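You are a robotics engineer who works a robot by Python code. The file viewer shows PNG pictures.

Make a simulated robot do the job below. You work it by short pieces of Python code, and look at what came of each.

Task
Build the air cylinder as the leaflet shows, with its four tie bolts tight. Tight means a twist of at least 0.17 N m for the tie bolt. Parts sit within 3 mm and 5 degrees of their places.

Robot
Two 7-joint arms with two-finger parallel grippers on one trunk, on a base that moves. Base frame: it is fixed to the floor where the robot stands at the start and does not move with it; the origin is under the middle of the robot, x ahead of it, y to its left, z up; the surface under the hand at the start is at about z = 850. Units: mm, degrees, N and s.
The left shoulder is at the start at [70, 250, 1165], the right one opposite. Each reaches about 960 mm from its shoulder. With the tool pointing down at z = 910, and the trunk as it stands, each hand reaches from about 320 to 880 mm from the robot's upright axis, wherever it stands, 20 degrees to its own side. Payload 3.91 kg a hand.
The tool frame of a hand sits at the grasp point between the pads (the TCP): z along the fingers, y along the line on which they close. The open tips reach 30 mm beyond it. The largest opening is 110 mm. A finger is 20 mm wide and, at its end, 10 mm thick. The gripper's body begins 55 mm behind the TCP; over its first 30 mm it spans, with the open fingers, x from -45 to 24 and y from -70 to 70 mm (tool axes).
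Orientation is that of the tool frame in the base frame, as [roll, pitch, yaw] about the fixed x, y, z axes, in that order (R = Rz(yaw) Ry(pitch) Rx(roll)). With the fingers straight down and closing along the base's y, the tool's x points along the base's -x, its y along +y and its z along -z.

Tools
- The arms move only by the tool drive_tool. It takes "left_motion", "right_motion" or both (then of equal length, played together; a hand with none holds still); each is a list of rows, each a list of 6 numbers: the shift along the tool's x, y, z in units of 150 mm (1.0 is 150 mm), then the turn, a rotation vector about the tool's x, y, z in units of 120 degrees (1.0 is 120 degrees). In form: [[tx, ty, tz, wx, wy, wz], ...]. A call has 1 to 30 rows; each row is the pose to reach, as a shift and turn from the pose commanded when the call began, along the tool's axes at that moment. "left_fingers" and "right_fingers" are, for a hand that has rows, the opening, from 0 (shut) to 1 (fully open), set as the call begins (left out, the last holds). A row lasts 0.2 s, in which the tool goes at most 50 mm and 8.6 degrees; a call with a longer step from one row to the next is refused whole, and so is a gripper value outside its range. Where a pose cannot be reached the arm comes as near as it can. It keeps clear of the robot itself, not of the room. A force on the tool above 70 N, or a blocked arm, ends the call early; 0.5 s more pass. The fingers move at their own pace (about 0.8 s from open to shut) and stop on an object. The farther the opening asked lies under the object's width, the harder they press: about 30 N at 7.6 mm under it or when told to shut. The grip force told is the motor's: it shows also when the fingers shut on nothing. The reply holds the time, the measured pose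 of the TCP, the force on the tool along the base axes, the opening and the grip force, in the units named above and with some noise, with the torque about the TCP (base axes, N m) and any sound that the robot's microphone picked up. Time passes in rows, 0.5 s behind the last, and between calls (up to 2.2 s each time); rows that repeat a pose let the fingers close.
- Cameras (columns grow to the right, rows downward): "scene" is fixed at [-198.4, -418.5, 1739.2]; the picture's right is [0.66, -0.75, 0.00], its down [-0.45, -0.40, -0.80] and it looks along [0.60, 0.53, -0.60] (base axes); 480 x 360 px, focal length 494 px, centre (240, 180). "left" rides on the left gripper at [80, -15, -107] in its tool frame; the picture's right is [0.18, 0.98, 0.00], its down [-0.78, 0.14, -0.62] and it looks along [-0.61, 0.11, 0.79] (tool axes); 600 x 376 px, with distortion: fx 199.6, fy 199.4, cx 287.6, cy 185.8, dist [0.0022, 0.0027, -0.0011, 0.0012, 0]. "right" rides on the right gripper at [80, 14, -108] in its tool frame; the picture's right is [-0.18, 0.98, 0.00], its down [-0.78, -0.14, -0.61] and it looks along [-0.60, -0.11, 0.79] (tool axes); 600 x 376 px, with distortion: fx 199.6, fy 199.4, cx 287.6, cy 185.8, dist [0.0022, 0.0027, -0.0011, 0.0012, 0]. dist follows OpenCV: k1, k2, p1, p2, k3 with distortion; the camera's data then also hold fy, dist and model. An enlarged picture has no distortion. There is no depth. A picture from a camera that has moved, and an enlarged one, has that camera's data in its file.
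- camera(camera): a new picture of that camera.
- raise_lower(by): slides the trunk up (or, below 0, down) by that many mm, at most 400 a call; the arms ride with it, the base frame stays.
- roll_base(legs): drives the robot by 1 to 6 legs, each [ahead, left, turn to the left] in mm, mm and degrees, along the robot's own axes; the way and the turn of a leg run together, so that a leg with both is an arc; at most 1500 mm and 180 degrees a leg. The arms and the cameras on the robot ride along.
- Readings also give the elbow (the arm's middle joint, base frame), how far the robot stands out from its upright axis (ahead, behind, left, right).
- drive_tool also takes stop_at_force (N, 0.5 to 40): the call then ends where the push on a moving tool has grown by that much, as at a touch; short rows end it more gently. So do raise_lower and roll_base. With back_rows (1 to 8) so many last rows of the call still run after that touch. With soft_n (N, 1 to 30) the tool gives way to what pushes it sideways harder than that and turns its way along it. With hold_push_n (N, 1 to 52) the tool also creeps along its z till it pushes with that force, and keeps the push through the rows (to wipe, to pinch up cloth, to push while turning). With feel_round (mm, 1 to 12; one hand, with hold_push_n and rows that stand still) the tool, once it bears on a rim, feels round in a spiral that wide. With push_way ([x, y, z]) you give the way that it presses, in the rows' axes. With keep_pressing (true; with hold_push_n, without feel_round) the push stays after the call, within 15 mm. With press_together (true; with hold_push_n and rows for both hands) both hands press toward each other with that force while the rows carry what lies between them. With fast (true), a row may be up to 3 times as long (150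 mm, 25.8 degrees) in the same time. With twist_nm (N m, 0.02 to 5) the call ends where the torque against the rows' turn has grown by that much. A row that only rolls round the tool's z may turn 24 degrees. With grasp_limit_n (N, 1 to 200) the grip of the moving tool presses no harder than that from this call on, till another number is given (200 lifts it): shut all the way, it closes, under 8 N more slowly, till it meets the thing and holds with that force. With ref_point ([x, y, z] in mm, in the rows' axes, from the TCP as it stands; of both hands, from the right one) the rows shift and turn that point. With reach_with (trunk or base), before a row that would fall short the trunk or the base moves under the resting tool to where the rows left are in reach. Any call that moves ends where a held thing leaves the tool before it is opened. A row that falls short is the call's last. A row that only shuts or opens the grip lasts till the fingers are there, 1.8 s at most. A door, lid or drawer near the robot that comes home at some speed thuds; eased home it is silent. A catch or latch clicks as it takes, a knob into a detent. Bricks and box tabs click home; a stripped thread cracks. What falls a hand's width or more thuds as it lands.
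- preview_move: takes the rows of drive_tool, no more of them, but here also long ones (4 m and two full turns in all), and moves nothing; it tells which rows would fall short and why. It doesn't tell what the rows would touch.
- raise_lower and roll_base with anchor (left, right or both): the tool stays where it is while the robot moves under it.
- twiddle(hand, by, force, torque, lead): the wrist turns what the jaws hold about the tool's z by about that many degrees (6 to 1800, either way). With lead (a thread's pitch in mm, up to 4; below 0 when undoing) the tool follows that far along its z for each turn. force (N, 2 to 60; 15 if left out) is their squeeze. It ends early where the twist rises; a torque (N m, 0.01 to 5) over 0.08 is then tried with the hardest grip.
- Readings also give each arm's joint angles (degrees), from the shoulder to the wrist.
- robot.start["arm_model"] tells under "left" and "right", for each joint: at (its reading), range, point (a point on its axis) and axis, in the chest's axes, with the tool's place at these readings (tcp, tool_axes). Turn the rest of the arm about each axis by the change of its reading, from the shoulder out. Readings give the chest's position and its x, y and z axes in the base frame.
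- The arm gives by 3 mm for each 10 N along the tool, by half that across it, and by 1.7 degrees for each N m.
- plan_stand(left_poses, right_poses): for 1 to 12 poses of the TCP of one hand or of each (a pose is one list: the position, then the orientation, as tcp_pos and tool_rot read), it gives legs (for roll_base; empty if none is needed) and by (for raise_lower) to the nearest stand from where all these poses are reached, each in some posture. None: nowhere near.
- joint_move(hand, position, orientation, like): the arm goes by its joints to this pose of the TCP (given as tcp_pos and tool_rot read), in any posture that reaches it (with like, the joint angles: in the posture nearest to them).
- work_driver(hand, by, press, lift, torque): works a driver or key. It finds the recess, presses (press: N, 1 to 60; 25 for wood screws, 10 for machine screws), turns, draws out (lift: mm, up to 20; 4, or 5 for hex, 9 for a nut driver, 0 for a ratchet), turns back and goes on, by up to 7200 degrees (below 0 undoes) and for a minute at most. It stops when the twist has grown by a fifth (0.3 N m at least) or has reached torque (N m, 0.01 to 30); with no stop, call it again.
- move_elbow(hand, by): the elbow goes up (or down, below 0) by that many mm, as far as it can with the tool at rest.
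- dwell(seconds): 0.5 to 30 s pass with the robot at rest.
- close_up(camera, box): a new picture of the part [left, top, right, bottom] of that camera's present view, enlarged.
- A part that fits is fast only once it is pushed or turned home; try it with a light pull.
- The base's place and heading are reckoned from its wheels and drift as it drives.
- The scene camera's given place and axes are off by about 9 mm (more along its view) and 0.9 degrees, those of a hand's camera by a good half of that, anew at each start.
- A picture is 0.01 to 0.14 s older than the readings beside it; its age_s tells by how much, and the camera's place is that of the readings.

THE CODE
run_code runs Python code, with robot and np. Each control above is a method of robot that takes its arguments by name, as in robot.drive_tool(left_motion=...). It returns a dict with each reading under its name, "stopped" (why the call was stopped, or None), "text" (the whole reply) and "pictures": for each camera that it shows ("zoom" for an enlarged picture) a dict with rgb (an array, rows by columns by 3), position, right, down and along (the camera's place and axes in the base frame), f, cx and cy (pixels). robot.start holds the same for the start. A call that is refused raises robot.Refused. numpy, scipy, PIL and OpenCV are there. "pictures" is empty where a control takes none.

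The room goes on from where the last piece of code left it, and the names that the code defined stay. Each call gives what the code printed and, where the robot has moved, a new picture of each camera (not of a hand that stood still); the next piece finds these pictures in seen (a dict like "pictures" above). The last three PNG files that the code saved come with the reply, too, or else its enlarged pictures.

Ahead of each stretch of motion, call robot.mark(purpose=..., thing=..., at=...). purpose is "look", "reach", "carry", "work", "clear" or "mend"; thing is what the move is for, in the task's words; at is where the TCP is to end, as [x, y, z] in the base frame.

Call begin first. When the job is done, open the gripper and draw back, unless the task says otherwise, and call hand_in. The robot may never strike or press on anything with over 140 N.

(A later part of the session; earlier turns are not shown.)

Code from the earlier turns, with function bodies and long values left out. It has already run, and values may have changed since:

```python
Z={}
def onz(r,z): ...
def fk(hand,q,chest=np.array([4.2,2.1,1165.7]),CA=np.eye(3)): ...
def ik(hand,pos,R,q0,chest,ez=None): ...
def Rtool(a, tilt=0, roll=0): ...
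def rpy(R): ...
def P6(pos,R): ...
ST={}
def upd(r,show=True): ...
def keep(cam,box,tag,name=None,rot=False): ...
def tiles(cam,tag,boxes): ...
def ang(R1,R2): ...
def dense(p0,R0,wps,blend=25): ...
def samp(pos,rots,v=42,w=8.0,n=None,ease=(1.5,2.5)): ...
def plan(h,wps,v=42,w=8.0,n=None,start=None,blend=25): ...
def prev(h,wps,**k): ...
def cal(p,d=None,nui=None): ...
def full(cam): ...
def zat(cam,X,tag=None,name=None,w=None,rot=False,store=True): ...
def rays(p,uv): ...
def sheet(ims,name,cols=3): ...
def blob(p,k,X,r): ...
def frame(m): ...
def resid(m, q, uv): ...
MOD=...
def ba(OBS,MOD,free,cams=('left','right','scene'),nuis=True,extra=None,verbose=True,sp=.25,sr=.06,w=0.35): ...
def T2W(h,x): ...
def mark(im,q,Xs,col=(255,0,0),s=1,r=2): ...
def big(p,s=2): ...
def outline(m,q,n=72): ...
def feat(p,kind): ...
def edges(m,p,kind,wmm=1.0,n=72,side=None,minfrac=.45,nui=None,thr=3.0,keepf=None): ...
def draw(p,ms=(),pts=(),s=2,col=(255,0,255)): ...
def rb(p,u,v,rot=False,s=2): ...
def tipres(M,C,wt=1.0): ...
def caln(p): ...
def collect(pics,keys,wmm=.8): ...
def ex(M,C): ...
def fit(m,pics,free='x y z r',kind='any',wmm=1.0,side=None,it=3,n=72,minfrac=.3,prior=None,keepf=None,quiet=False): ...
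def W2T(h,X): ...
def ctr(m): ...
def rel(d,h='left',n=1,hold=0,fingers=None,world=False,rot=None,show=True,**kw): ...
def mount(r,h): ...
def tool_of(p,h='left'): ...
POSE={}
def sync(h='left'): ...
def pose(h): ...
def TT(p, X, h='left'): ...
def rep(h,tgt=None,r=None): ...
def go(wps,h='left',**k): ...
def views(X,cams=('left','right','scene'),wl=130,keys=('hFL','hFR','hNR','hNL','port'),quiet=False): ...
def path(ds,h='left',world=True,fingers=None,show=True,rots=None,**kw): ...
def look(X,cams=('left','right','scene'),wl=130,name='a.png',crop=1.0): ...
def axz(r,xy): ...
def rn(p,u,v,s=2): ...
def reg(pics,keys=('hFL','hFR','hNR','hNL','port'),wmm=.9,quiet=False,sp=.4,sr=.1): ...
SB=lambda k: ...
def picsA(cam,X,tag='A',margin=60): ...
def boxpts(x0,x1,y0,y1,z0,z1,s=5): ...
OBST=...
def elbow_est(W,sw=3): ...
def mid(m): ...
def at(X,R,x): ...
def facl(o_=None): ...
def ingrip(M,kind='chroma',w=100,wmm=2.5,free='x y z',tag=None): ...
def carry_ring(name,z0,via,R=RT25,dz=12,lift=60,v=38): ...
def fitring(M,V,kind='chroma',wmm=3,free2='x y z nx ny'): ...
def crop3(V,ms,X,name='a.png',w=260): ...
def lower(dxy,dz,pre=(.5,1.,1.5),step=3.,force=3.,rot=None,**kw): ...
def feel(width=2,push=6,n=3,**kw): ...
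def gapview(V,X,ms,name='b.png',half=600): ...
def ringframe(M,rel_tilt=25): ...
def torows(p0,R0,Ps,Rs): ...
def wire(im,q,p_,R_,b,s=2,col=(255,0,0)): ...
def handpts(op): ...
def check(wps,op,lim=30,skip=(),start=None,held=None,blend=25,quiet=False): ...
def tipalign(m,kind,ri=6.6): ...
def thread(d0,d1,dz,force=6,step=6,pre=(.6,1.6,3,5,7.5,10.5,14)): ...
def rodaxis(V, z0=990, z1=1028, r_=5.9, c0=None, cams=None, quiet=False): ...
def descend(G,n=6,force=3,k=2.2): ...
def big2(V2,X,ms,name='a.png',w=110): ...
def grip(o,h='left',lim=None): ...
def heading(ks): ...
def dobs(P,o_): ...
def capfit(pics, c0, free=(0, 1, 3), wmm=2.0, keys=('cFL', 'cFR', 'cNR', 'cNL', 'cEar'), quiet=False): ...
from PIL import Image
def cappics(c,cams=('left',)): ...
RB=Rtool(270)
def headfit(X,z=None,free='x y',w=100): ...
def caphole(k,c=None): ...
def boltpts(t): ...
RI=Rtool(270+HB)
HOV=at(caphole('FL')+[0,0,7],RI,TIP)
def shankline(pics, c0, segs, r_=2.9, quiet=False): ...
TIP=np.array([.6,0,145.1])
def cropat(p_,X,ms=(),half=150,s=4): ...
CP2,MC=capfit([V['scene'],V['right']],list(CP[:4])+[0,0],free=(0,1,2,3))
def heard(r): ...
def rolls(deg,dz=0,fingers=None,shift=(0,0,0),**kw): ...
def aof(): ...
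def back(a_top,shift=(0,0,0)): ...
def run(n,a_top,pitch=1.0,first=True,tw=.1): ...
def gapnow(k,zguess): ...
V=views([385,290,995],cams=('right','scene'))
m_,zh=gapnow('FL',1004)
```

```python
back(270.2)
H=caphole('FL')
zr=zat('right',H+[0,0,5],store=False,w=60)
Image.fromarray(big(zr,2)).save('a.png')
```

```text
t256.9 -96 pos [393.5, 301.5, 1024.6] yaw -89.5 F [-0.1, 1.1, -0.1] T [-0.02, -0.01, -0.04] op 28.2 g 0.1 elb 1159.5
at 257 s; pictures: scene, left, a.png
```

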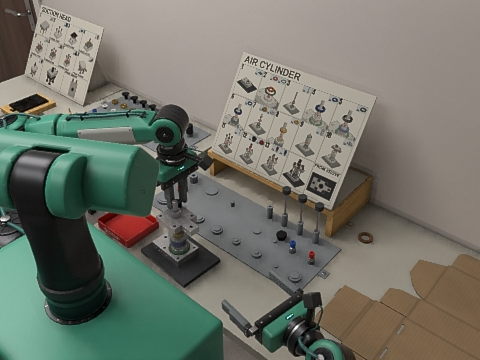

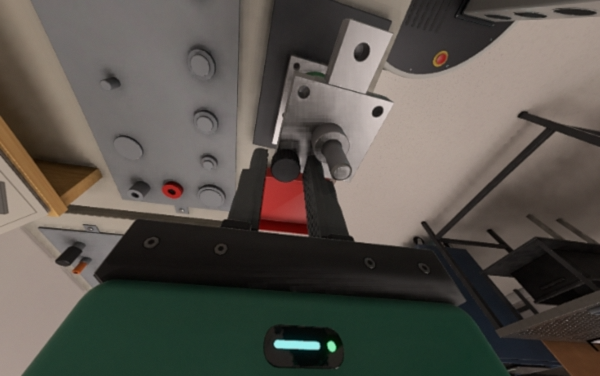

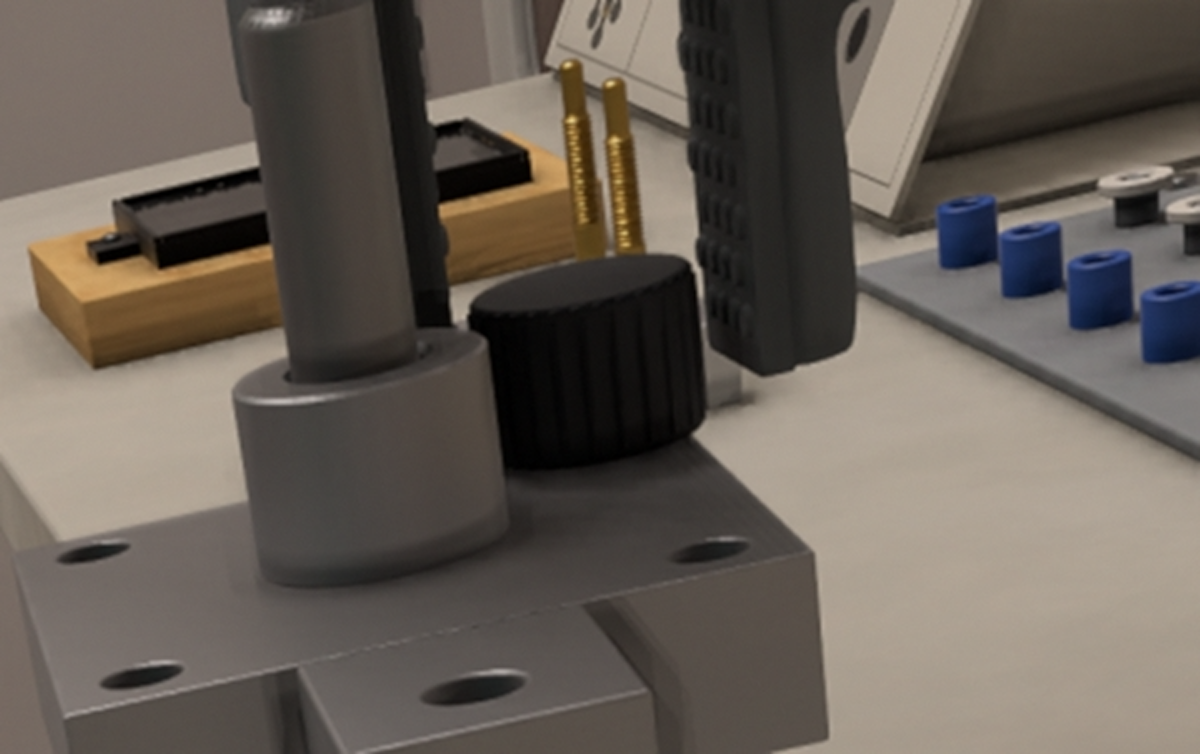

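```python
r=run(2,270.2,first=False,tw=.08)
m_,zh=gapnow('FL',1003.5)
V=views([367.4,276.6,985],cams=('right','scene'),quiet=True)
_=capfit([V['scene'],V['right']],list(CP2),free=(0,1,2,3,4,5))
Image.fromarray(draw(zh,[m_],s=1)).save('a.png')
```

```text
t258.6 +96 pos [393.1, 301.9, 1024.1] yaw 174.1 F [-3.2, 0.8, 1.8] T [0.06, 0.05, 0.04] op 20.9 g 8.1 elb 1153.9  
t260.3 -96 pos [394.3, 300.2, 1022.7] yaw -89.5 F [-0.8, 0.1, 0.2] T [-0.01, -0.02, 0.03] op 27.9 g 0.1 elb 1158.5  
t262.3 +96 pos [393.7, 301.1, 1022.6] yaw 174.3 F [0.3, 3.7, 0.5] T [0.03, 0.01, 0.06] op 20.9 g 9.0 elb 1158.5  
{'x': 393.68, 'y': 301.25, 'z': 1003.55, 'r': 10.9, 'h': 12.8, 'nx': 0, 'ny': 0} ['l:72:0.04']
cap [367.24 277.85 990.6   -2.95] [0.0, 0.0] [('cEar', 'l'), ('cFR', 'l'), ('cNL', 'l'), ('cNR', 'l')] rms 0.117
head top in tool [-0.12 -0.09 19.33] head top over cap 12.95
cap [367.99 277.43 989.73  -3.22] [0.0098, 0.0147] [('cEar', 'r'), ('cEar', 's'), ('cFR', 'r'), ('cFR', 's'), ('cNL', 'r'), ('cNL', 's'), ('cNR', 'r'), ('cNR', 's')] rms 0.101
at 262 s; pictures: scene, left, a.png
```

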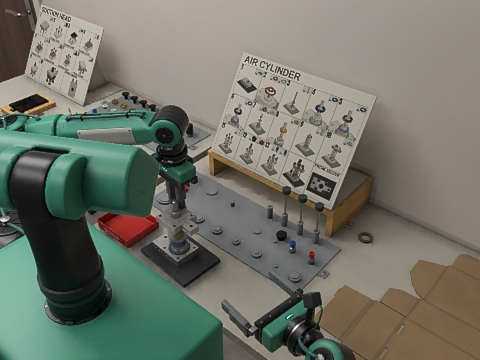

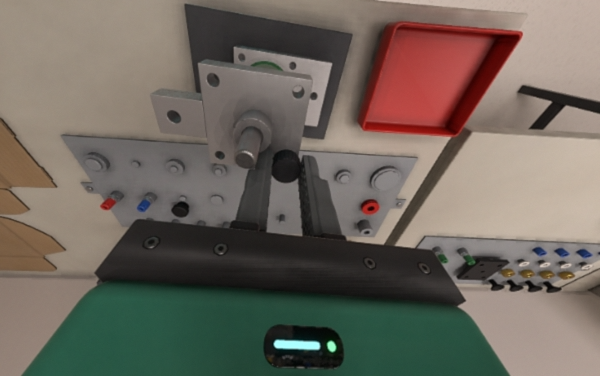

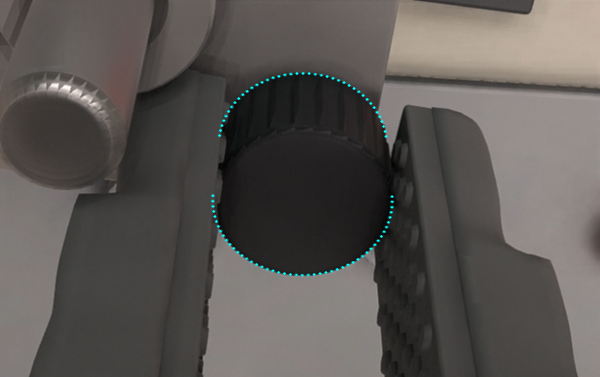

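```python
r=rolls(-96,dz=-.27)
V=views([367.4,276.6,985],cams=('right','scene'),quiet=True)
_=capfit([V['scene'],V['right']],list(CP2),free=(0,1,2,3,4,5))
sync('left'); H=caphole('FL')
m_,zh=headfit([H[0],H[1],1003.6],free='x y z'); ps=cappics(CP2); cl,_=capfit(ps,list(CP2),free=(0,1,2,3,4,5)); print(m_['z']-cl[2])
Image.fromarray(draw(zh,[m_],s=1)).save('a.png')
```

```text
t263.7 -96 pos [393.8, 300.7, 1022.1] yaw -89.9 F [-1.5, 1.6, -0.5] T [-0.02, -0.03, -0.01] op 20.8 g 8.9 elb 1157.8  
cap [367.98 276.69 989.68  -3.3 ] [0.0063, 0.0035] [('cEar', 'r'), ('cEar', 's'), ('cFR', 'r'), ('cFR', 's'), ('cNL', 'r'), ('cNL', 's'), ('cNR', 'r'), ('cNR', 's')] rms 0.095
{'x': 393.84, 'y': 299.37, 'z': 1003.07, 'r': 10.9, 'h': 12.8, 'nx': 0, 'ny': 0} ['l:69:0.05']
cap [367.44 275.54 990.24  -3.44] [-0.0196, -0.0164] [('cEar', 'l'), ('cFR', 'l'), ('cNR', 'l')] rms 0.058
12.8285465387861
at 264 s; pictures: scene, left, a.png
```

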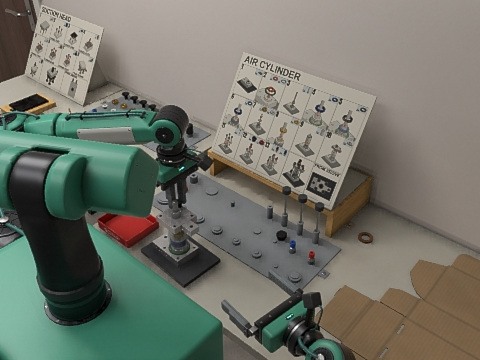

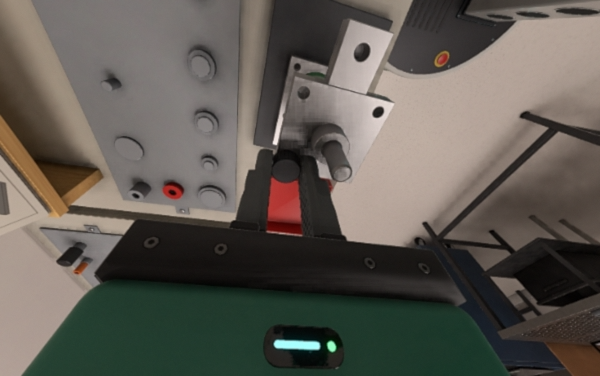

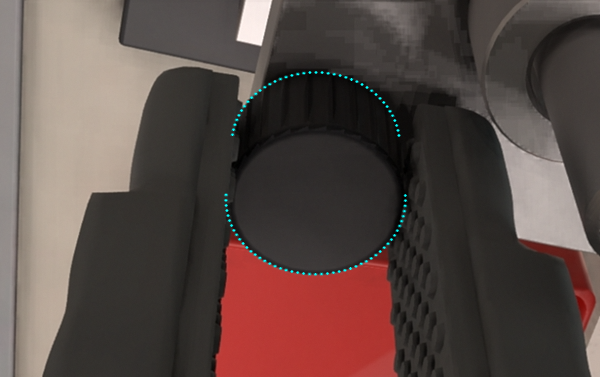

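```python
OBST['headFL']=(394.8,300.8,11,1003.7)
B2=np.array([631.9,149.2,982.2])
p0,R0=pose('left')
wps=[(p0+[0,0,42],R0,18),(np.array([470,262,1085.]),RB,50),(np.r_[B2[:2]+[-6,3],1052.],RB,20),(np.r_[B2[:2]+[0,1.5],1022.],RB)]
d=check(wps,34)
```

```text
  clear: capboss/finger 0.2 at [ 394.  299. 1024.]; cap/finger 4.9 at [ 394.  299. 1024.]; headFL/finger 4.9 at [ 394.  299. 1024.]; rod/finger 5.3 at [ 400.  296. 1063.]; bolt2/finger 11.4 at [ 632.  151. 1022.]; leaflet/body 21.1 at [ 632.  151. 1022.]; tube/finger 21.1 at [ 394.  299. 1024.]; leaflet/finger 25.4 at [ 632.  151. 1022.] | lowest finger 992.0
at 264 s; pictures: none, as the robot has not moved
```

```python
def leave(wps,fingers,v=42,w=8.0,pre=1,**kw):
    Ps,Rs=plan('left',wps,v=v,w=w); p0,R0=pose('left')
    Ps=np.r_[[p0]*pre,Ps]; Rs=np.r_[[R0]*pre,Rs]
    r=upd(robot.drive_tool(left_motion=torows(p0,R0,Ps,Rs),left_fingers=fingers/110.,**kw),False); rep('left',(Ps[-1],Rs[-1]),r)
    if r['stopped']: sync('left')
    else: POSE['left']=(np.array(wps[-1][0],float),wps[-1][1])
    return r
robot.mark(purpose='reach',thing='tie bolt',at=[631.9,149.2,1001.])
r=leave(wps,31)
```

```text
t=267.4 left pos [ 631.3  152.1 1022.8] rot [-179.8, 0.1, -90.4] F [-0.6, -0.2, 0.4] T [-0.01, 0.0, 0.02] open 30.6 grip 0.1
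   q [87.7, 25.4, -79.2, 72.2, 84.8, -98.4, 136.0] elbow [359.3, 405.6, 1161.7] chest [-76.7, -0.1, 1172.8]
   err [-0.6  1.4  0.8] [ 0.1 -0.2 -0.4]
at 267 s; pictures: scene, left
```

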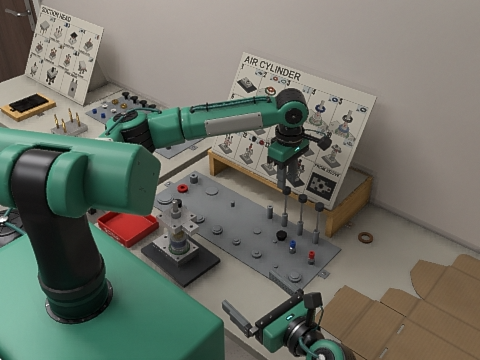

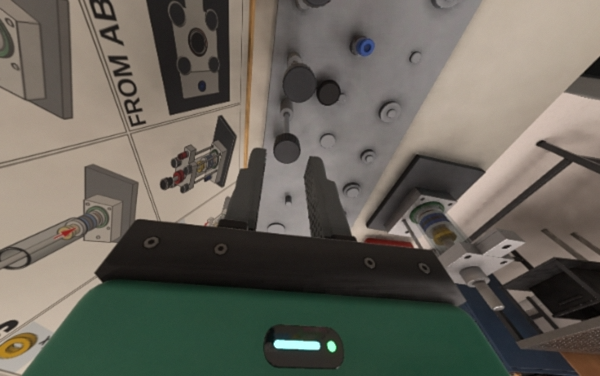

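```python
sync('left'); print(pose('left')[0],rpy(pose('left')[1]))
for nm,X in (('knob',[585,124,870]),('bfit',[563,73,885]),('rfit',[563,19,885])):
    Z['L2'+nm]=zat('left',X,tag='L2',w=100,store=False)
m_,zl=headfit(B2,free='x y z')
G=(np.array([m_['x'],m_['y'],m_['z']+19.0]),RB)
V=views([367.4,276.6,985],cams=('right','scene'),quiet=True)
CP,MC=capfit([V['scene'],V['right']],list(CP2),free=(0,1,2,3,4,5))
sheet([Z['L2'+n]['rgb'] for n in ('knob','bfit','rfit')],'a.png',cols=3)
if abs(m_['z']-982.2)<2.5 and np.linalg.norm(ctr(m_)[:2]-B2[:2])<3:
    r=descend(G,n=4,force=3,k=3)
```

```text
[ 631.51  150.52 1022.69] [-179.9     0.08  -90.24]
{'x': 631.64, 'y': 147.2, 'z': 981.26, 'r': 10.9, 'h': 12.8, 'nx': 0, 'ny': 0} ['l:70:0.04']
cap [368.11 277.01 989.42  -3.34] [0.0036, 0.0029] [('cEar', 'r'), ('cEar', 's'), ('cFR', 'r'), ('cFR', 's'), ('cNL', 'r'), ('cNL', 's'), ('cNR', 's')] rms 0.095
Traceback (most recent call last):
  File "code160", line 8, in <module>
    sheet([Z['L2'+n]['rgb'] for n in ('knob','bfit','rfit')],'a.png',cols=3)
           ~~~~~~~~~^^^^^^^
TypeError: 'NoneType' object is not subscriptable
at 267 s; pictures: 1404_zoom.png, 1406_zoom.png, 1408_zoom.png
```

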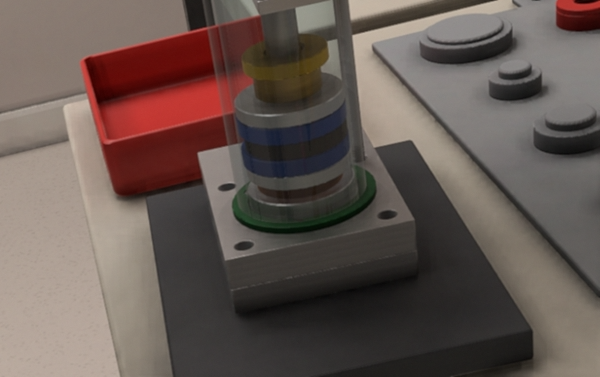

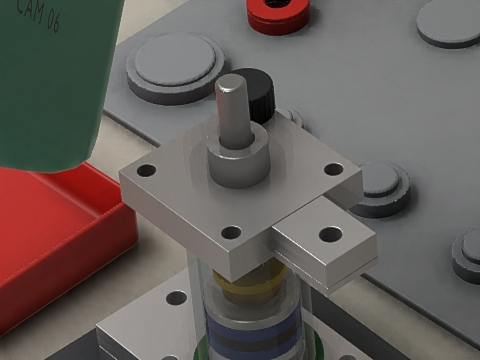

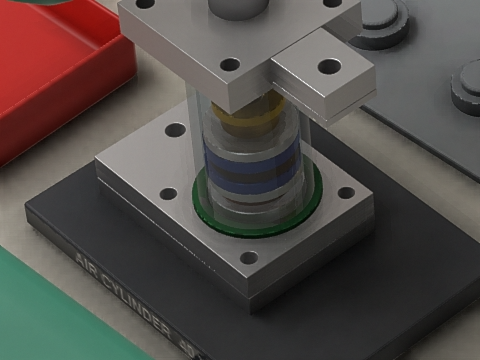

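```python
r=descend(G,n=4,force=3,k=3)
```

```text
t=268.7 left pos [ 632.6  147.4 1001.7] rot [-179.9, 0.1, -89.7] F [0.4, -0.3, 0.2] T [0.01, 0.0, 0.02] open 30.6 grip 0.0
   q [86.9, 25.2, -80.9, 72.1, 84.7, -96.3, 136.7] elbow [359.8, 404.1, 1154.5] chest [-76.5, -0.5, 1171.0]
   err [0.96 0.2  1.44] [ 0.1 -0.1  0.3]
at 269 s; pictures: scene, left
```

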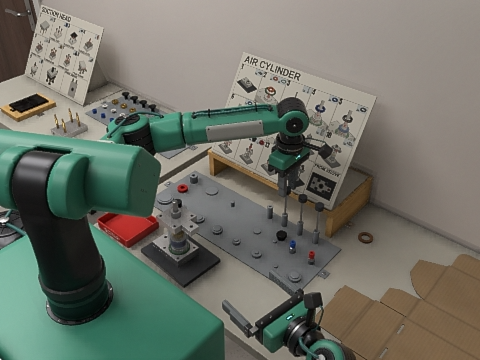

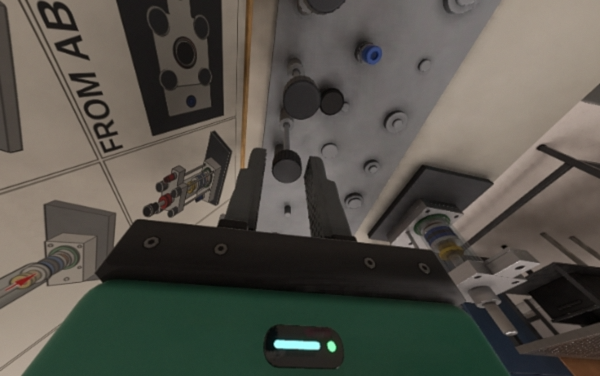

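```python
sync('left'); p0,R0=pose('left'); print(p0,rpy(R0))
m_,zl=headfit(G[0]-[0,0,19],free='x y z'); ht=TT(zl,ctr(m_)); print('head top in tool',ht)
def carry_bolt(k,a,n,ht,go_=True):
    global TIP,RI,HOV
    p0,R0=pose('left')
    TIP=np.array([ht[0],0,ht[2]+126.0]); RI=Rtool(a)
    HOV=at(caphole(k)+[0,0,6.5],RI,TIP)
    OBST.pop('bolt%d'%n,None)
    return p0,R0
p0,R0=carry_bolt('NR',270,2,ht)
wps=[(p0+[0,0,75],R0,20),(np.array([480,190,1160.]),RI,50),(np.r_[HOV[0][:2]+[22,-14],1160.],RI,12),HOV]
d=check(wps,21,held=boltpts(TIP)); rr_=prev('left',wps)
Image.fromarray(draw(zl,[m_],s=1)).save('a.png')
```

```text
[632.03 147.52 999.59] [-179.95    0.    -89.67]
{'x': 631.48, 'y': 147.55, 'z': 980.38, 'r': 10.9, 'h': 12.8, 'nx': 0, 'ny': 0} ['l:71:0.03']
head top in tool [-0.03  0.56 19.22]
  clear: cap/held 6.4 at [ 341.  253. 1141.]; ear/held 14.0 at [ 344.  251. 1144.]; leaflet/body 15.1 at [ 632.  148. 1002.]; capboss/held 19.3 at [ 348.  248. 1147.]; tube/held 24.2 at [ 341.  253. 1141.]; rod/held 25.2 at [ 348.  248. 1147.]; leaflet/finger 25.5 at [ 632.  148. 1002.]; bolt3/finger 28.6 at [ 632.  148. 1002.] | lowest finger 971.6
left 12 rows: every row is in reach
at 269 s; pictures: scene, a.png
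```

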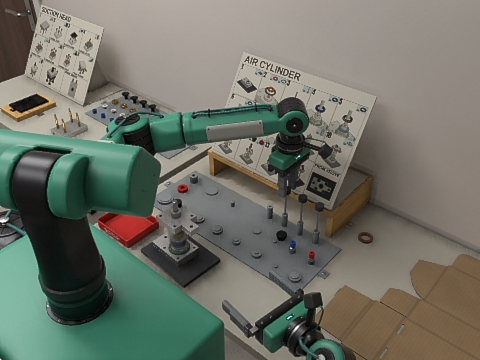

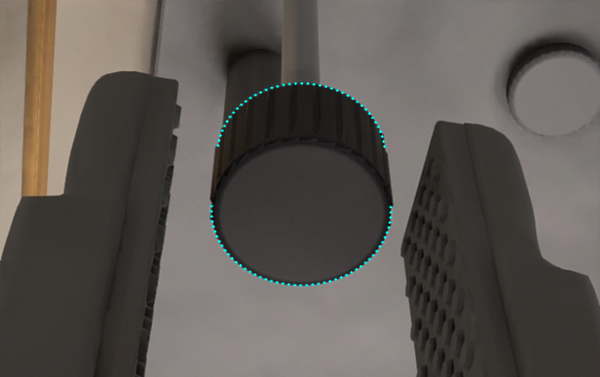

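```python
grip(16.5)
robot.mark(purpose='carry',thing='tie bolt',at=[float(x) for x in np.r_[HOV[0][:2],1027]])
r=go(wps,v=36)
```

```text
grip 269.5 21.2 17.8 [-0.1, -0.2, -0.9] None []
t=273.3 left pos [ 340.7  254.8 1142.3] rot [-180.0, -0.2, -90.1] F [-0.6, 1.1, -0.2] T [0.01, -0.01, -0.03] open 21.2 grip 17.5
   q [112.4, 59.7, -86.4, 126.1, 112.9, -101.2, 158.9] elbow [191.2, 581.3, 1253.6] chest [-77.5, -0.1, 1168.2]
   err [0.01 2.21 1.17] [-0.2  0.  -0.1]
at 273 s; pictures: scene, left
```

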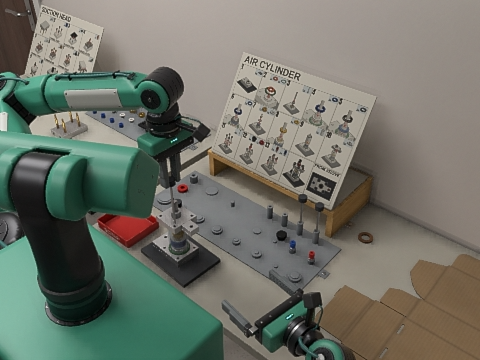

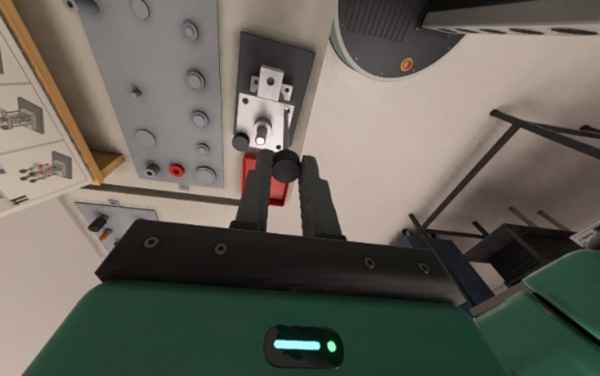

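```python
def measure_bolt(k,segs=((1012,1028),(1030,1048),(1050,1068),(1070,1088))):
    global TIP
    sync('left'); p,R=pose('left'); print(p,rpy(R))
    m_,zh=headfit(p+R@[TIP[0],0,TIP[2]-126],free='x y z'); ht=TT(zh,ctr(m_)); print('head top in tool',ht)
    TIP=np.array([ht[0],ht[1],ht[2]+126.0]); T=p+R@TIP; H=caphole(k); print('tip guess',T,'hole',H,'block',ctr(MOD['h'+k]))
    V=views(T,cams=('right','scene'),quiet=True)
    more=[]
    for c in V:
        z=zat(c,T+[0,0,70],store=False); z['tag']=V[c]['tag']; more.append(z)
    zl=zat('left',T,store=False,w=100)
    Lf,s=shankline([V['right'],V['scene']]+more,T[:2],list(segs),r_=2.78); print('static: tip',Lf(T[2]),'head',Lf(m_['z']),'tip-hole',Lf(T[2])-H[:2])
    Ll,s_=shankline([zl],T[:2],[(1012,1028),(1030,1048),(1050,1068)],r_=2.78,quiet=True)
    ps=cappics(CP); cl,_=capfit(ps,list(CP),free=(0,1,3)); Hl=caphole(k,cl); print('left: tip',Ll(T[2]),'head',ctr(m_),'tip-hole',Ll(T[2])-Hl[:2])
    hm=dict(x=H[0],y=H[1],z=H[2],r=3.55,nx=0,ny=0); t_=Lf(T[2]); tm=dict(x=t_[0],y=t_[1],z=T[2],r=2.75,nx=0,ny=0)
    sheet([cropat(zl,T,[dict(hm,x=Hl[0],y=Hl[1]),dict(tm,x=Ll(T[2])[0],y=Ll(T[2])[1])])]+[cropat(V[c],T,[hm,tm]) for c in V],'a.png',cols=3)
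    return Lf,s,T
Lf,s,T=measure_bolt('NR')
```

```text
[ 341.21  252.93 1142.37] [179.94  -0.17 -90.23]
{'x': 341.31, 'y': 252.89, 'z': 1123.01, 'r': 10.9, 'h': 12.8, 'nx': 0, 'ny': 0} ['l:69:0.03']
head top in tool [-0.02 -0.12 19.36]
tip guess [341.18 252.5  997.01] hole [340.69 252.62 989.42] block [339.66 252.02 886.02]
line at z 1049.25 [342.15 253.43] slope deg [0.07 0.33] [('r', 1020, -0.0, 2.63, 1.0), ('r', 1039, -0.05, 2.68, 1.0), ('s', 1020, 0.05, 2.83, 1.0), ('s', 1039, -0.05, 2.78, 1.0), ('s', 1059, 0.05, 2.83, 1.0), ('s', 1079, -0.0, 2.73, 1.0), ('r', 1039, 0.05, 2.68, 1.0), ('r', 1059, -0.0, 2.68, 1.0), ('r', 1079, -0.0, 2.68, 1.0), ('s', 1020, -0.0, 2.83, 1.0), ('s', 1039, -0.05, 2.78, 1.0), ('s', 1059, 0.05, 2.88, 1.0), ('s', 1079, -0.05, 2.68, 1.0)]
static: tip [342.09 253.13] head [342.24 253.85] tip-hole [1.4  0.51]
cap [367.81 276.76 989.42  -3.31] [0.0036, 0.0029] [('cEar', 'l'), ('cFR', 'l'), ('cNL', 'l')] rms 0.07
left: tip [341.73 252.58] head [ 341.31  252.89 1123.01] tip-hole [1.33 0.23]
at 273 s; pictures: a.png
```

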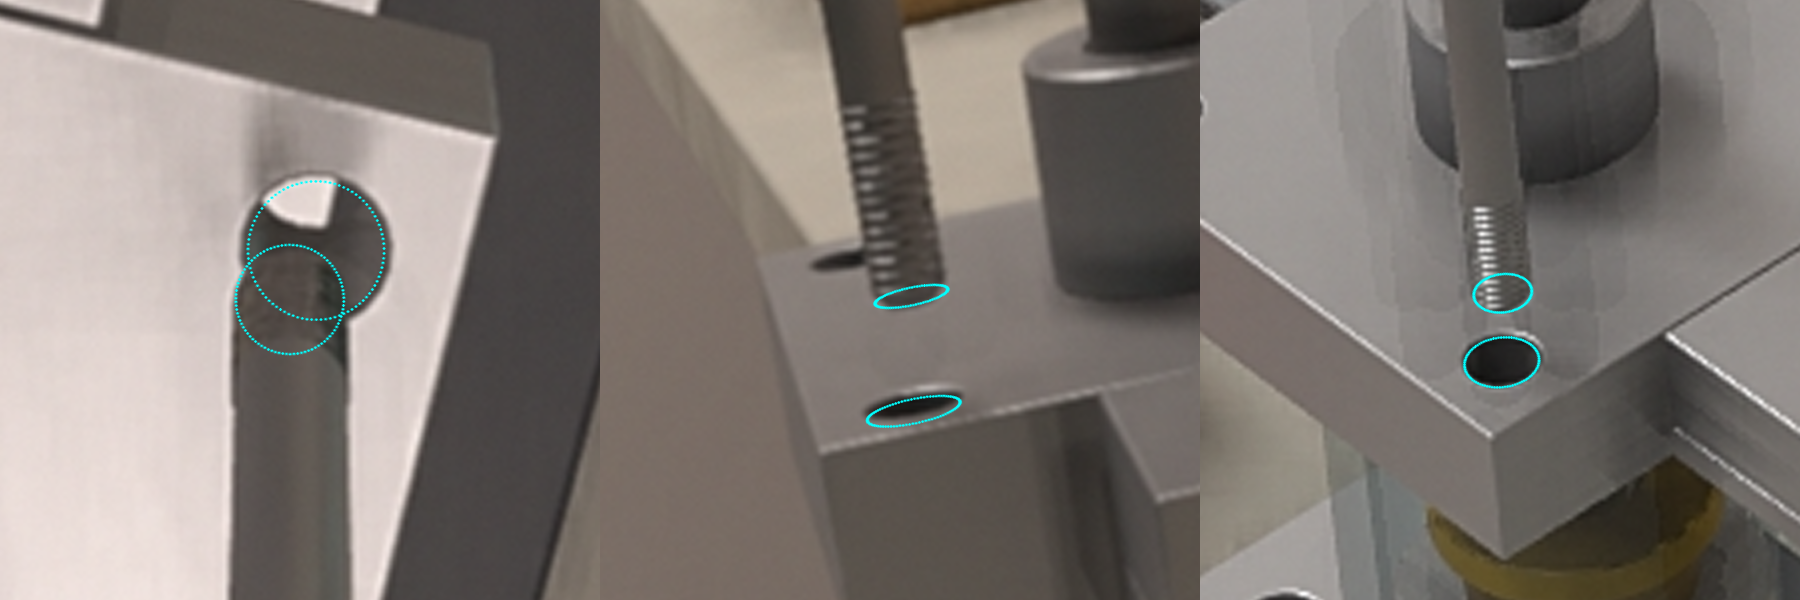

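```python
def feed(d0,d1,ztip,rot=(0,0,0),force=3.5):
    a=ztip-989.5; b=ztip-886.0
    zs=[.5,1.6,3.2,a-2,a,a+2,a+5,a+10]+list(np.linspace(a+10,b-8,9)[1:])+[b-4,b-1.5,b,b+1.3,b+2.5,b+3.6,b+4.6,b+5.6,b+6.6,b+7.6,b+8.6]
    d0,d1=np.array(d0,float),np.array(d1,float); f=[np.clip((z-a)/(b-8-a),0,1) for z in zs]
    return path([list(d0+(d1-d0)*f_)+[-z] for z,f_ in zip(zs,f)],rots=[np.array(rot,float)*f_ for f_ in f],stop_at_force=force)
r=feed((-1.35,-.4),(-1.55,-.8),T[2],rot=(0,.3,0))
```

```text
t=280.6 left pos [ 339.6  252.2 1026.2] rot [179.5, 0.1, -90.3] F [-2.1, -1.3, -0.9] T [-0.08, 0.0, 0.01] open 20.8 grip 16.7
   q [101.0, 62.0, -93.5, 131.9, 98.1, -91.3, 159.6] elbow [192.5, 592.5, 1208.5] chest [-77.1, 0.3, 1169.4]
   err [-0.06  0.07  3.44] [ 0.28  0.14 -0.07]
   >> stopped in row 25 (left hand): the force on the tool changed by as much as was asked; the commanded pose now lies on the row's line, as far along as the tool got ["stopped in row 25 (left hand): the force on the tool changed by as much as was asked; the commanded pose now lies on the row's line, as far along as the tool got"]
at 281 s; pictures: scene, left
```

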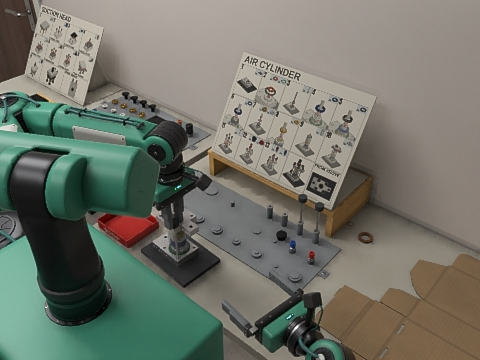

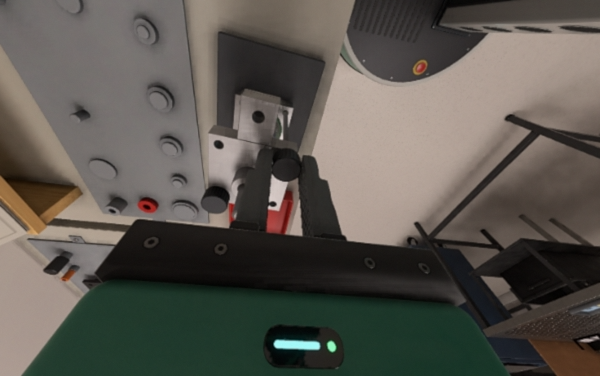

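```python
def state(k,zg,show=True):
    global CPn
    sync('left'); p,R=pose('left'); print(p,rpy(R)); H=caphole(k)
    m_,zh=headfit([p[0],p[1],zg],free='x y z'); print('head top in tool',TT(zh,ctr(m_)))
    V=views([367.4,276.6,985],cams=('right','scene'),quiet=True)
    CPn,_=capfit([V['scene'],V['right']],list(CP),free=(0,1,2,3,4,5))
    ps=cappics(CPn); cl,_=capfit(ps,list(CPn),free=(0,1,2,3)); print('head top over cap centre',round(m_['z']-cl[2],2))
    zg_=zat('right',[367,276,900],store=False); zs_=zat('scene',[367,276,900],store=False)
    sheet([V['right']['rgb'],V['scene']['rgb'],draw(zh,[m_],s=1),zg_['rgb'],zs_['rgb']],'a.png',cols=3)
    return m_
m_=state('NR',1007)
```

```text
[ 338.66  252.91 1026.79] [179.63   0.14 -90.18]
{'x': 338.57, 'y': 252.09, 'z': 1007.16, 'r': 10.9, 'h': 12.8, 'nx': 0, 'ny': 0} ['l:69:0.04']
head top in tool [ 0.87 -0.04 19.63]
cap [367.65 276.89 989.85  -3.73] [0.0047, 0.0003] [('cEar', 'r'), ('cEar', 's'), ('cFR', 'r'), ('cFR', 's'), ('cNL', 's'), ('cNR', 'r')] rms 0.102
cap [366.69 277.2  989.82  -3.71] [0.0047, 0.0003] [('cEar', 'l'), ('cFR', 'l'), ('cNL', 'l')] rms 0.084
head top over cap centre 17.34
at 281 s; pictures: a.png
```

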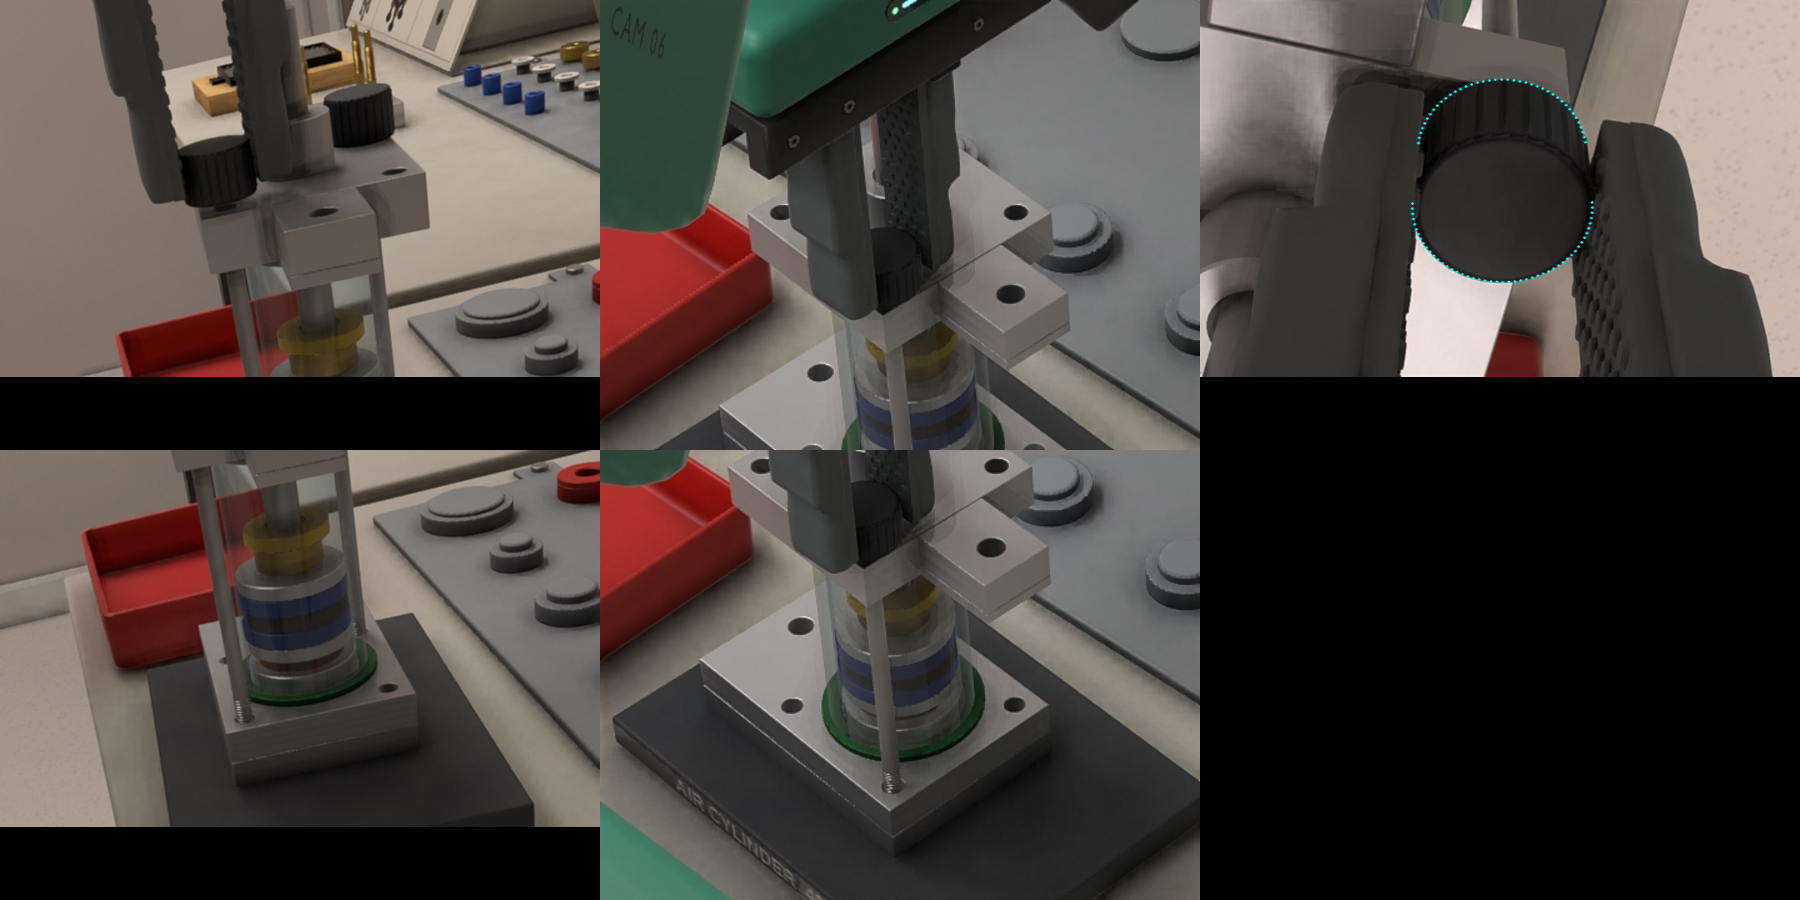

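```python
robot.mark(purpose='work',thing='tie bolt',at=[339.0,252.3,1023.3])
r=rolls(96,dz=.27,fingers=18.3,shift=(.8,-.9,0),twist_nm=.1)
if not r['stopped']:
    back(270.2,shift=(-.7,.1,.3))
    r=run(13,270.2,first=False,tw=.1)
```

```text
t282.1 +96 pos [339.8, 252.2, 1026.4] yaw 173.9 F [-3.1, -1.7, 0.6] T [-0.08, 0.03, 0.01] op 20.8 g 9.1 elb 1198.9  
t283.8 -96 pos [340.0, 253.8, 1027.7] yaw -89.6 F [0.2, 0.9, 0.4] T [0.01, 0.01, 0.01] op 28.1 g 0.0 elb 1202.9  
t285.3 +96 pos [339.6, 253.3, 1027.5] yaw 174.0 F [-1.2, -2.7, 0.3] T [-0.04, 0.03, -0.01] op 21.0 g 8.8 elb 1200.4  
t286.8 -96 pos [339.8, 254.7, 1025.5] yaw -89.6 F [0.0, 0.5, -1.3] T [0.01, -0.01, 0.01] op 27.6 g 0.1 elb 1205.1  
t288.5 +96 pos [340.9, 252.8, 1026.5] yaw 174.3 F [1.6, -1.8, 0.2] T [0.0, -0.03, 0.0] op 20.6 g 8.9 elb 1198.0  
t290.4 -96 pos [339.0, 253.6, 1025.3] yaw -89.7 F [-0.6, -0.2, -0.5] T [0.01, 0.03, 0.02] op 28.0 g 0.2 elb 1204.7  
t292.1 +96 pos [339.5, 252.0, 1025.0] yaw 174.0 F [2.6, -2.8, -0.1] T [-0.06, 0.03, 0.04] op 21.0 g 9.9 elb 1201.5  
t293.8 -96 pos [338.9, 252.6, 1024.8] yaw -89.8 F [-0.2, -0.2, 0.2] T [-0.03, 0.01, 0.01] op 28.1 g 0.0 elb 1203.8  
t295.7 +96 pos [338.6, 252.4, 1024.6] yaw 173.9 F [0.0, -3.7, -0.1] T [0.01, 0.08, 0.05] op 21.2 g 11.7 elb 1194.5  
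t297.5 -96 pos [339.4, 254.3, 1026.2] yaw -89.6 F [0.8, -0.2, 0.1] T [-0.02, -0.02, -0.02] op 28.3 g 0.0 elb 1202.5  
t299.2 +96 pos [340.0, 252.1, 1025.1] yaw 174.2 F [2.5, -1.2, 0.0] T [-0.07, -0.05, 0.03] op 21.2 g 11.2 elb 1199.3  
t300.9 -96 pos [339.4, 252.8, 1026.4] yaw -89.8 F [1.2, 0.2, -0.4] T [-0.02, 0.03, -0.01] op 27.9 g 0.1 elb 1205.5  
t302.4 +96 pos [338.7, 252.4, 1024.5] yaw 174.2 F [1.8, -2.1, 0.4] T [0.01, -0.1, 0.03] op 21.1 g 8.7 elb 1198.4  
t304.1 -96 pos [339.5, 253.9, 1025.3] yaw -89.9 F [-0.5, 0.1, 0.0] T [0.0, -0.02, 0.01] op 28.0 g 0.1 elb 1206.2  
t305.8 +96 pos [340.5, 251.7, 1025.6] yaw 173.9 F [0.0, -1.3, 0.1] T [0.0, -0.01, 0.05] op 21.1 g 9.1 elb 1196.8  
t307.3 -96 pos [339.3, 254.4, 1024.4] yaw -89.6 F [-0.4, 0.1, -0.1] T [0.0, 0.01, 0.0] op 27.6 g 0.1 elb 1203.3  
t309.0 +96 pos [339.5, 252.2, 1024.0] yaw 174.1 F [0.7, -0.3, 0.5] T [0.05, 0.01, 0.04] op 21.4 g 9.8 elb 1193.7  
t310.7 -96 pos [339.6, 251.8, 1024.2] yaw -89.5 F [-0.3, 0.7, -0.2] T [-0.01, 0.03, 0.02] op 28.0 g 0.1 elb 1207.2  
t312.4 +96 pos [338.9, 252.6, 1023.7] yaw 174.0 F [-3.8, -1.2, 1.8] T [0.04, 0.08, 0.01] op 21.3 g 11.6 elb 1198.4  
t314.9 -96 pos [340.9, 253.2, 1023.5] yaw -89.8 F [-0.4, -0.1, 0.0] T [-0.01, -0.01, 0.03] op 28.3 g 0.1 elb 1204.0  
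t316.6 +96 pos [340.1, 253.0, 1023.0] yaw 173.8 F [1.3, -0.2, -0.4] T [-0.01, 0.09, 0.04] op 21.2 g 11.5 elb 1195.9  
t318.3 -96 pos [340.4, 253.7, 1024.2] yaw -89.9 F [0.2, -0.7, 0.1] T [0.01, 0.01, 0.02] op 28.2 g 0.1 elb 1201.9  
t320.0 +96 pos [340.0, 253.0, 1022.2] yaw 174.0 F [-1.0, -2.6, -0.6] T [-0.03, 0.02, 0.04] op 20.9 g 8.8 elb 1200.1  
t321.7 -96 pos [340.2, 253.0, 1022.9] yaw -89.6 F [0.5, 0.2, -0.1] T [0.01, 0.03, -0.02] op 27.9 g 0.1 elb 1206.2  
t323.4 +96 pos [340.0, 252.8, 1023.8] yaw 174.2 F [-0.3, -3.2, -0.6] T [-0.08, 0.06, 0.02] op 21.0 g 9.0 elb 1194.9  
t325.1 -96 pos [339.9, 253.1, 1023.5] yaw -89.6 F [-0.6, -0.3, -0.8] T [0.01, -0.01, -0.01] op 27.6 g 0.0 elb 1203.7  
t326.8 +96 pos [340.3, 252.9, 1023.5] yaw 174.1 F [0.0, -1.4, 0.1] T [-0.03, 0.02, 0.04] op 21.1 g 9.7 elb 1196.9
at 327 s; pictures: scene, left
```

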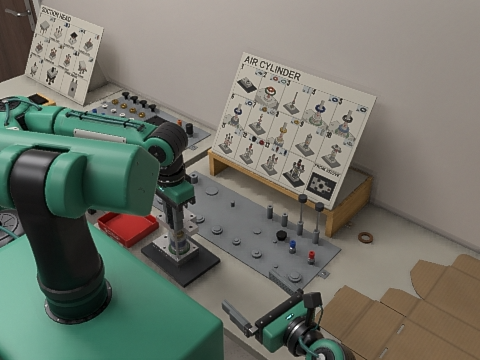

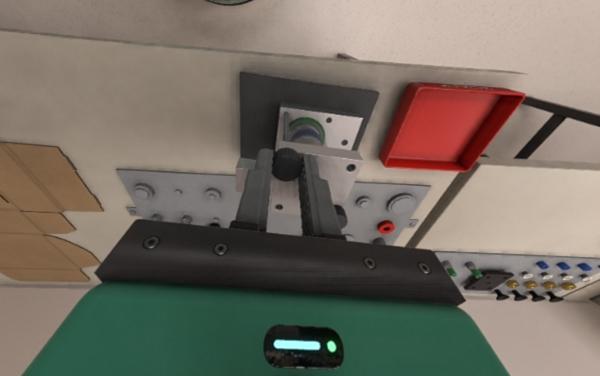

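```python
m_=state('NR',1003.5)
```

```text
[ 340.42  250.9  1022.74] [-179.86   -0.16  174.13]
{'x': 338.86, 'y': 250.89, 'z': 1003.58, 'r': 10.9, 'h': 12.8, 'nx': 0, 'ny': 0} ['l:70:0.05']
head top in tool [ 1.49 -0.12 19.16]
cap [367.4  276.81 989.61  -4.17] [-0.0017, -0.0016] [('cEar', 'r'), ('cEar', 's'), ('cFR', 'r'), ('cFR', 's'), ('cNL', 's')] rms 0.076
cap [366.98 275.46 989.47  -4.15] [-0.0017, -0.0016] [('cFR', 'l'), ('cNL', 'l')] rms 0.042
head top over cap centre 14.1
at 327 s; pictures: a.png
```

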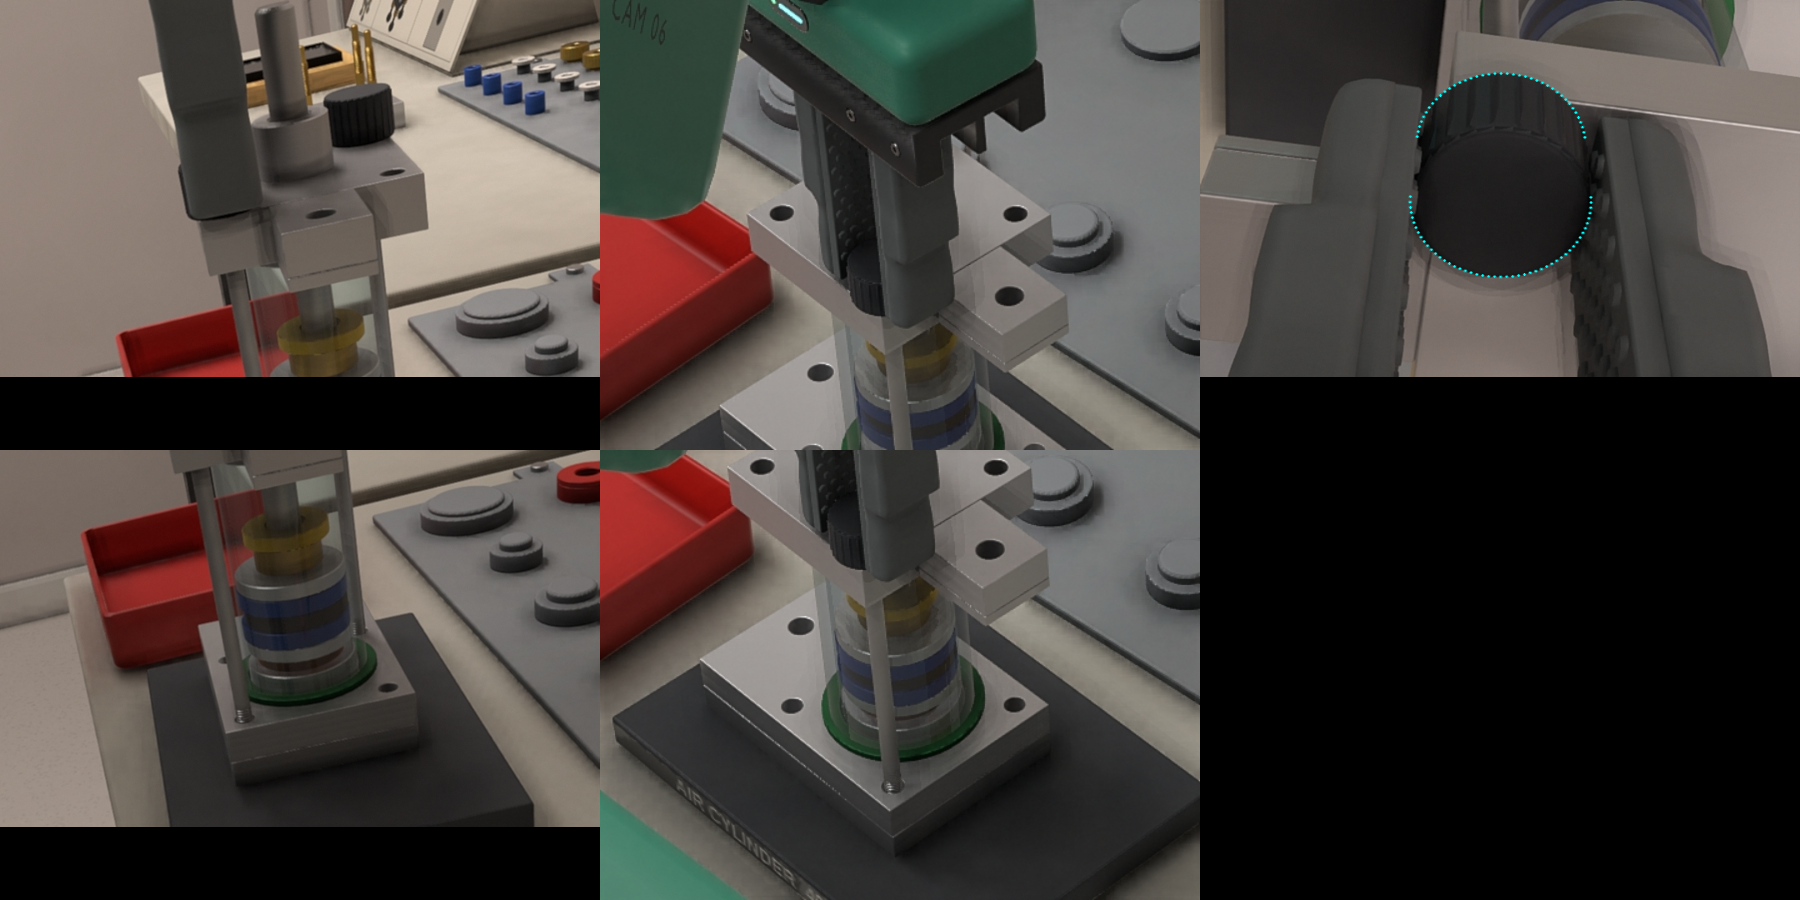

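```python
CP=CPn.copy()
OBST['headNR']=(339.6,252.2,11,1003.7)
B3=np.array([631.9,99.3,982.2]); RB=Rtool(180)
p0,R0=pose('left')
wps=[(p0+[0,0,62],R0,14),(np.array([480,175,1090.]),RB,50),(np.r_[B3[:2]+[-6,3],1052.],RB,20),(np.r_[B3[:2]+[0,0],1022.],RB)]
d=check(wps,31)
if d>0:
    robot.mark(purpose='reach',thing='tie bolt',at=[631.9,99.3,1001.])
    r=leave(wps,31)
```

```text
clear: capboss/finger 2.3 at [ 340.  251. 1025.]; headNR/finger 3.2 at [ 340.  251. 1025.]; cap/finger 5.2 at [ 340.  251. 1025.]; ear/finger 5.3 at [ 340.  251. 1025.]; rod/finger 7.0 at [ 340.  251. 1025.]; bolt3/finger 10.7 at [ 632.   99. 1022.]; bolt4/finger 16.6 at [ 632.   99. 1022.]; tube/finger 21.4 at [ 340.  251. 1025.] | lowest finger 992.0
t=330.6 left pos [ 630.   101.4 1019.4] rot [-179.9, 0.1, -179.8] F [-0.3, 0.2, 0.1] T [-0.03, 0.02, -0.01] open 31.0 grip 0.1
   q [94.6, 20.4, -91.3, 69.7, 93.8, -91.7, 49.5] elbow [370.1, 369.5, 1203.1] chest [-77.1, -1.0, 1168.1]
   err [-1.9  2.1 -2.6] [-0.1 -0.1  0.2]
at 331 s; pictures: scene, left
```

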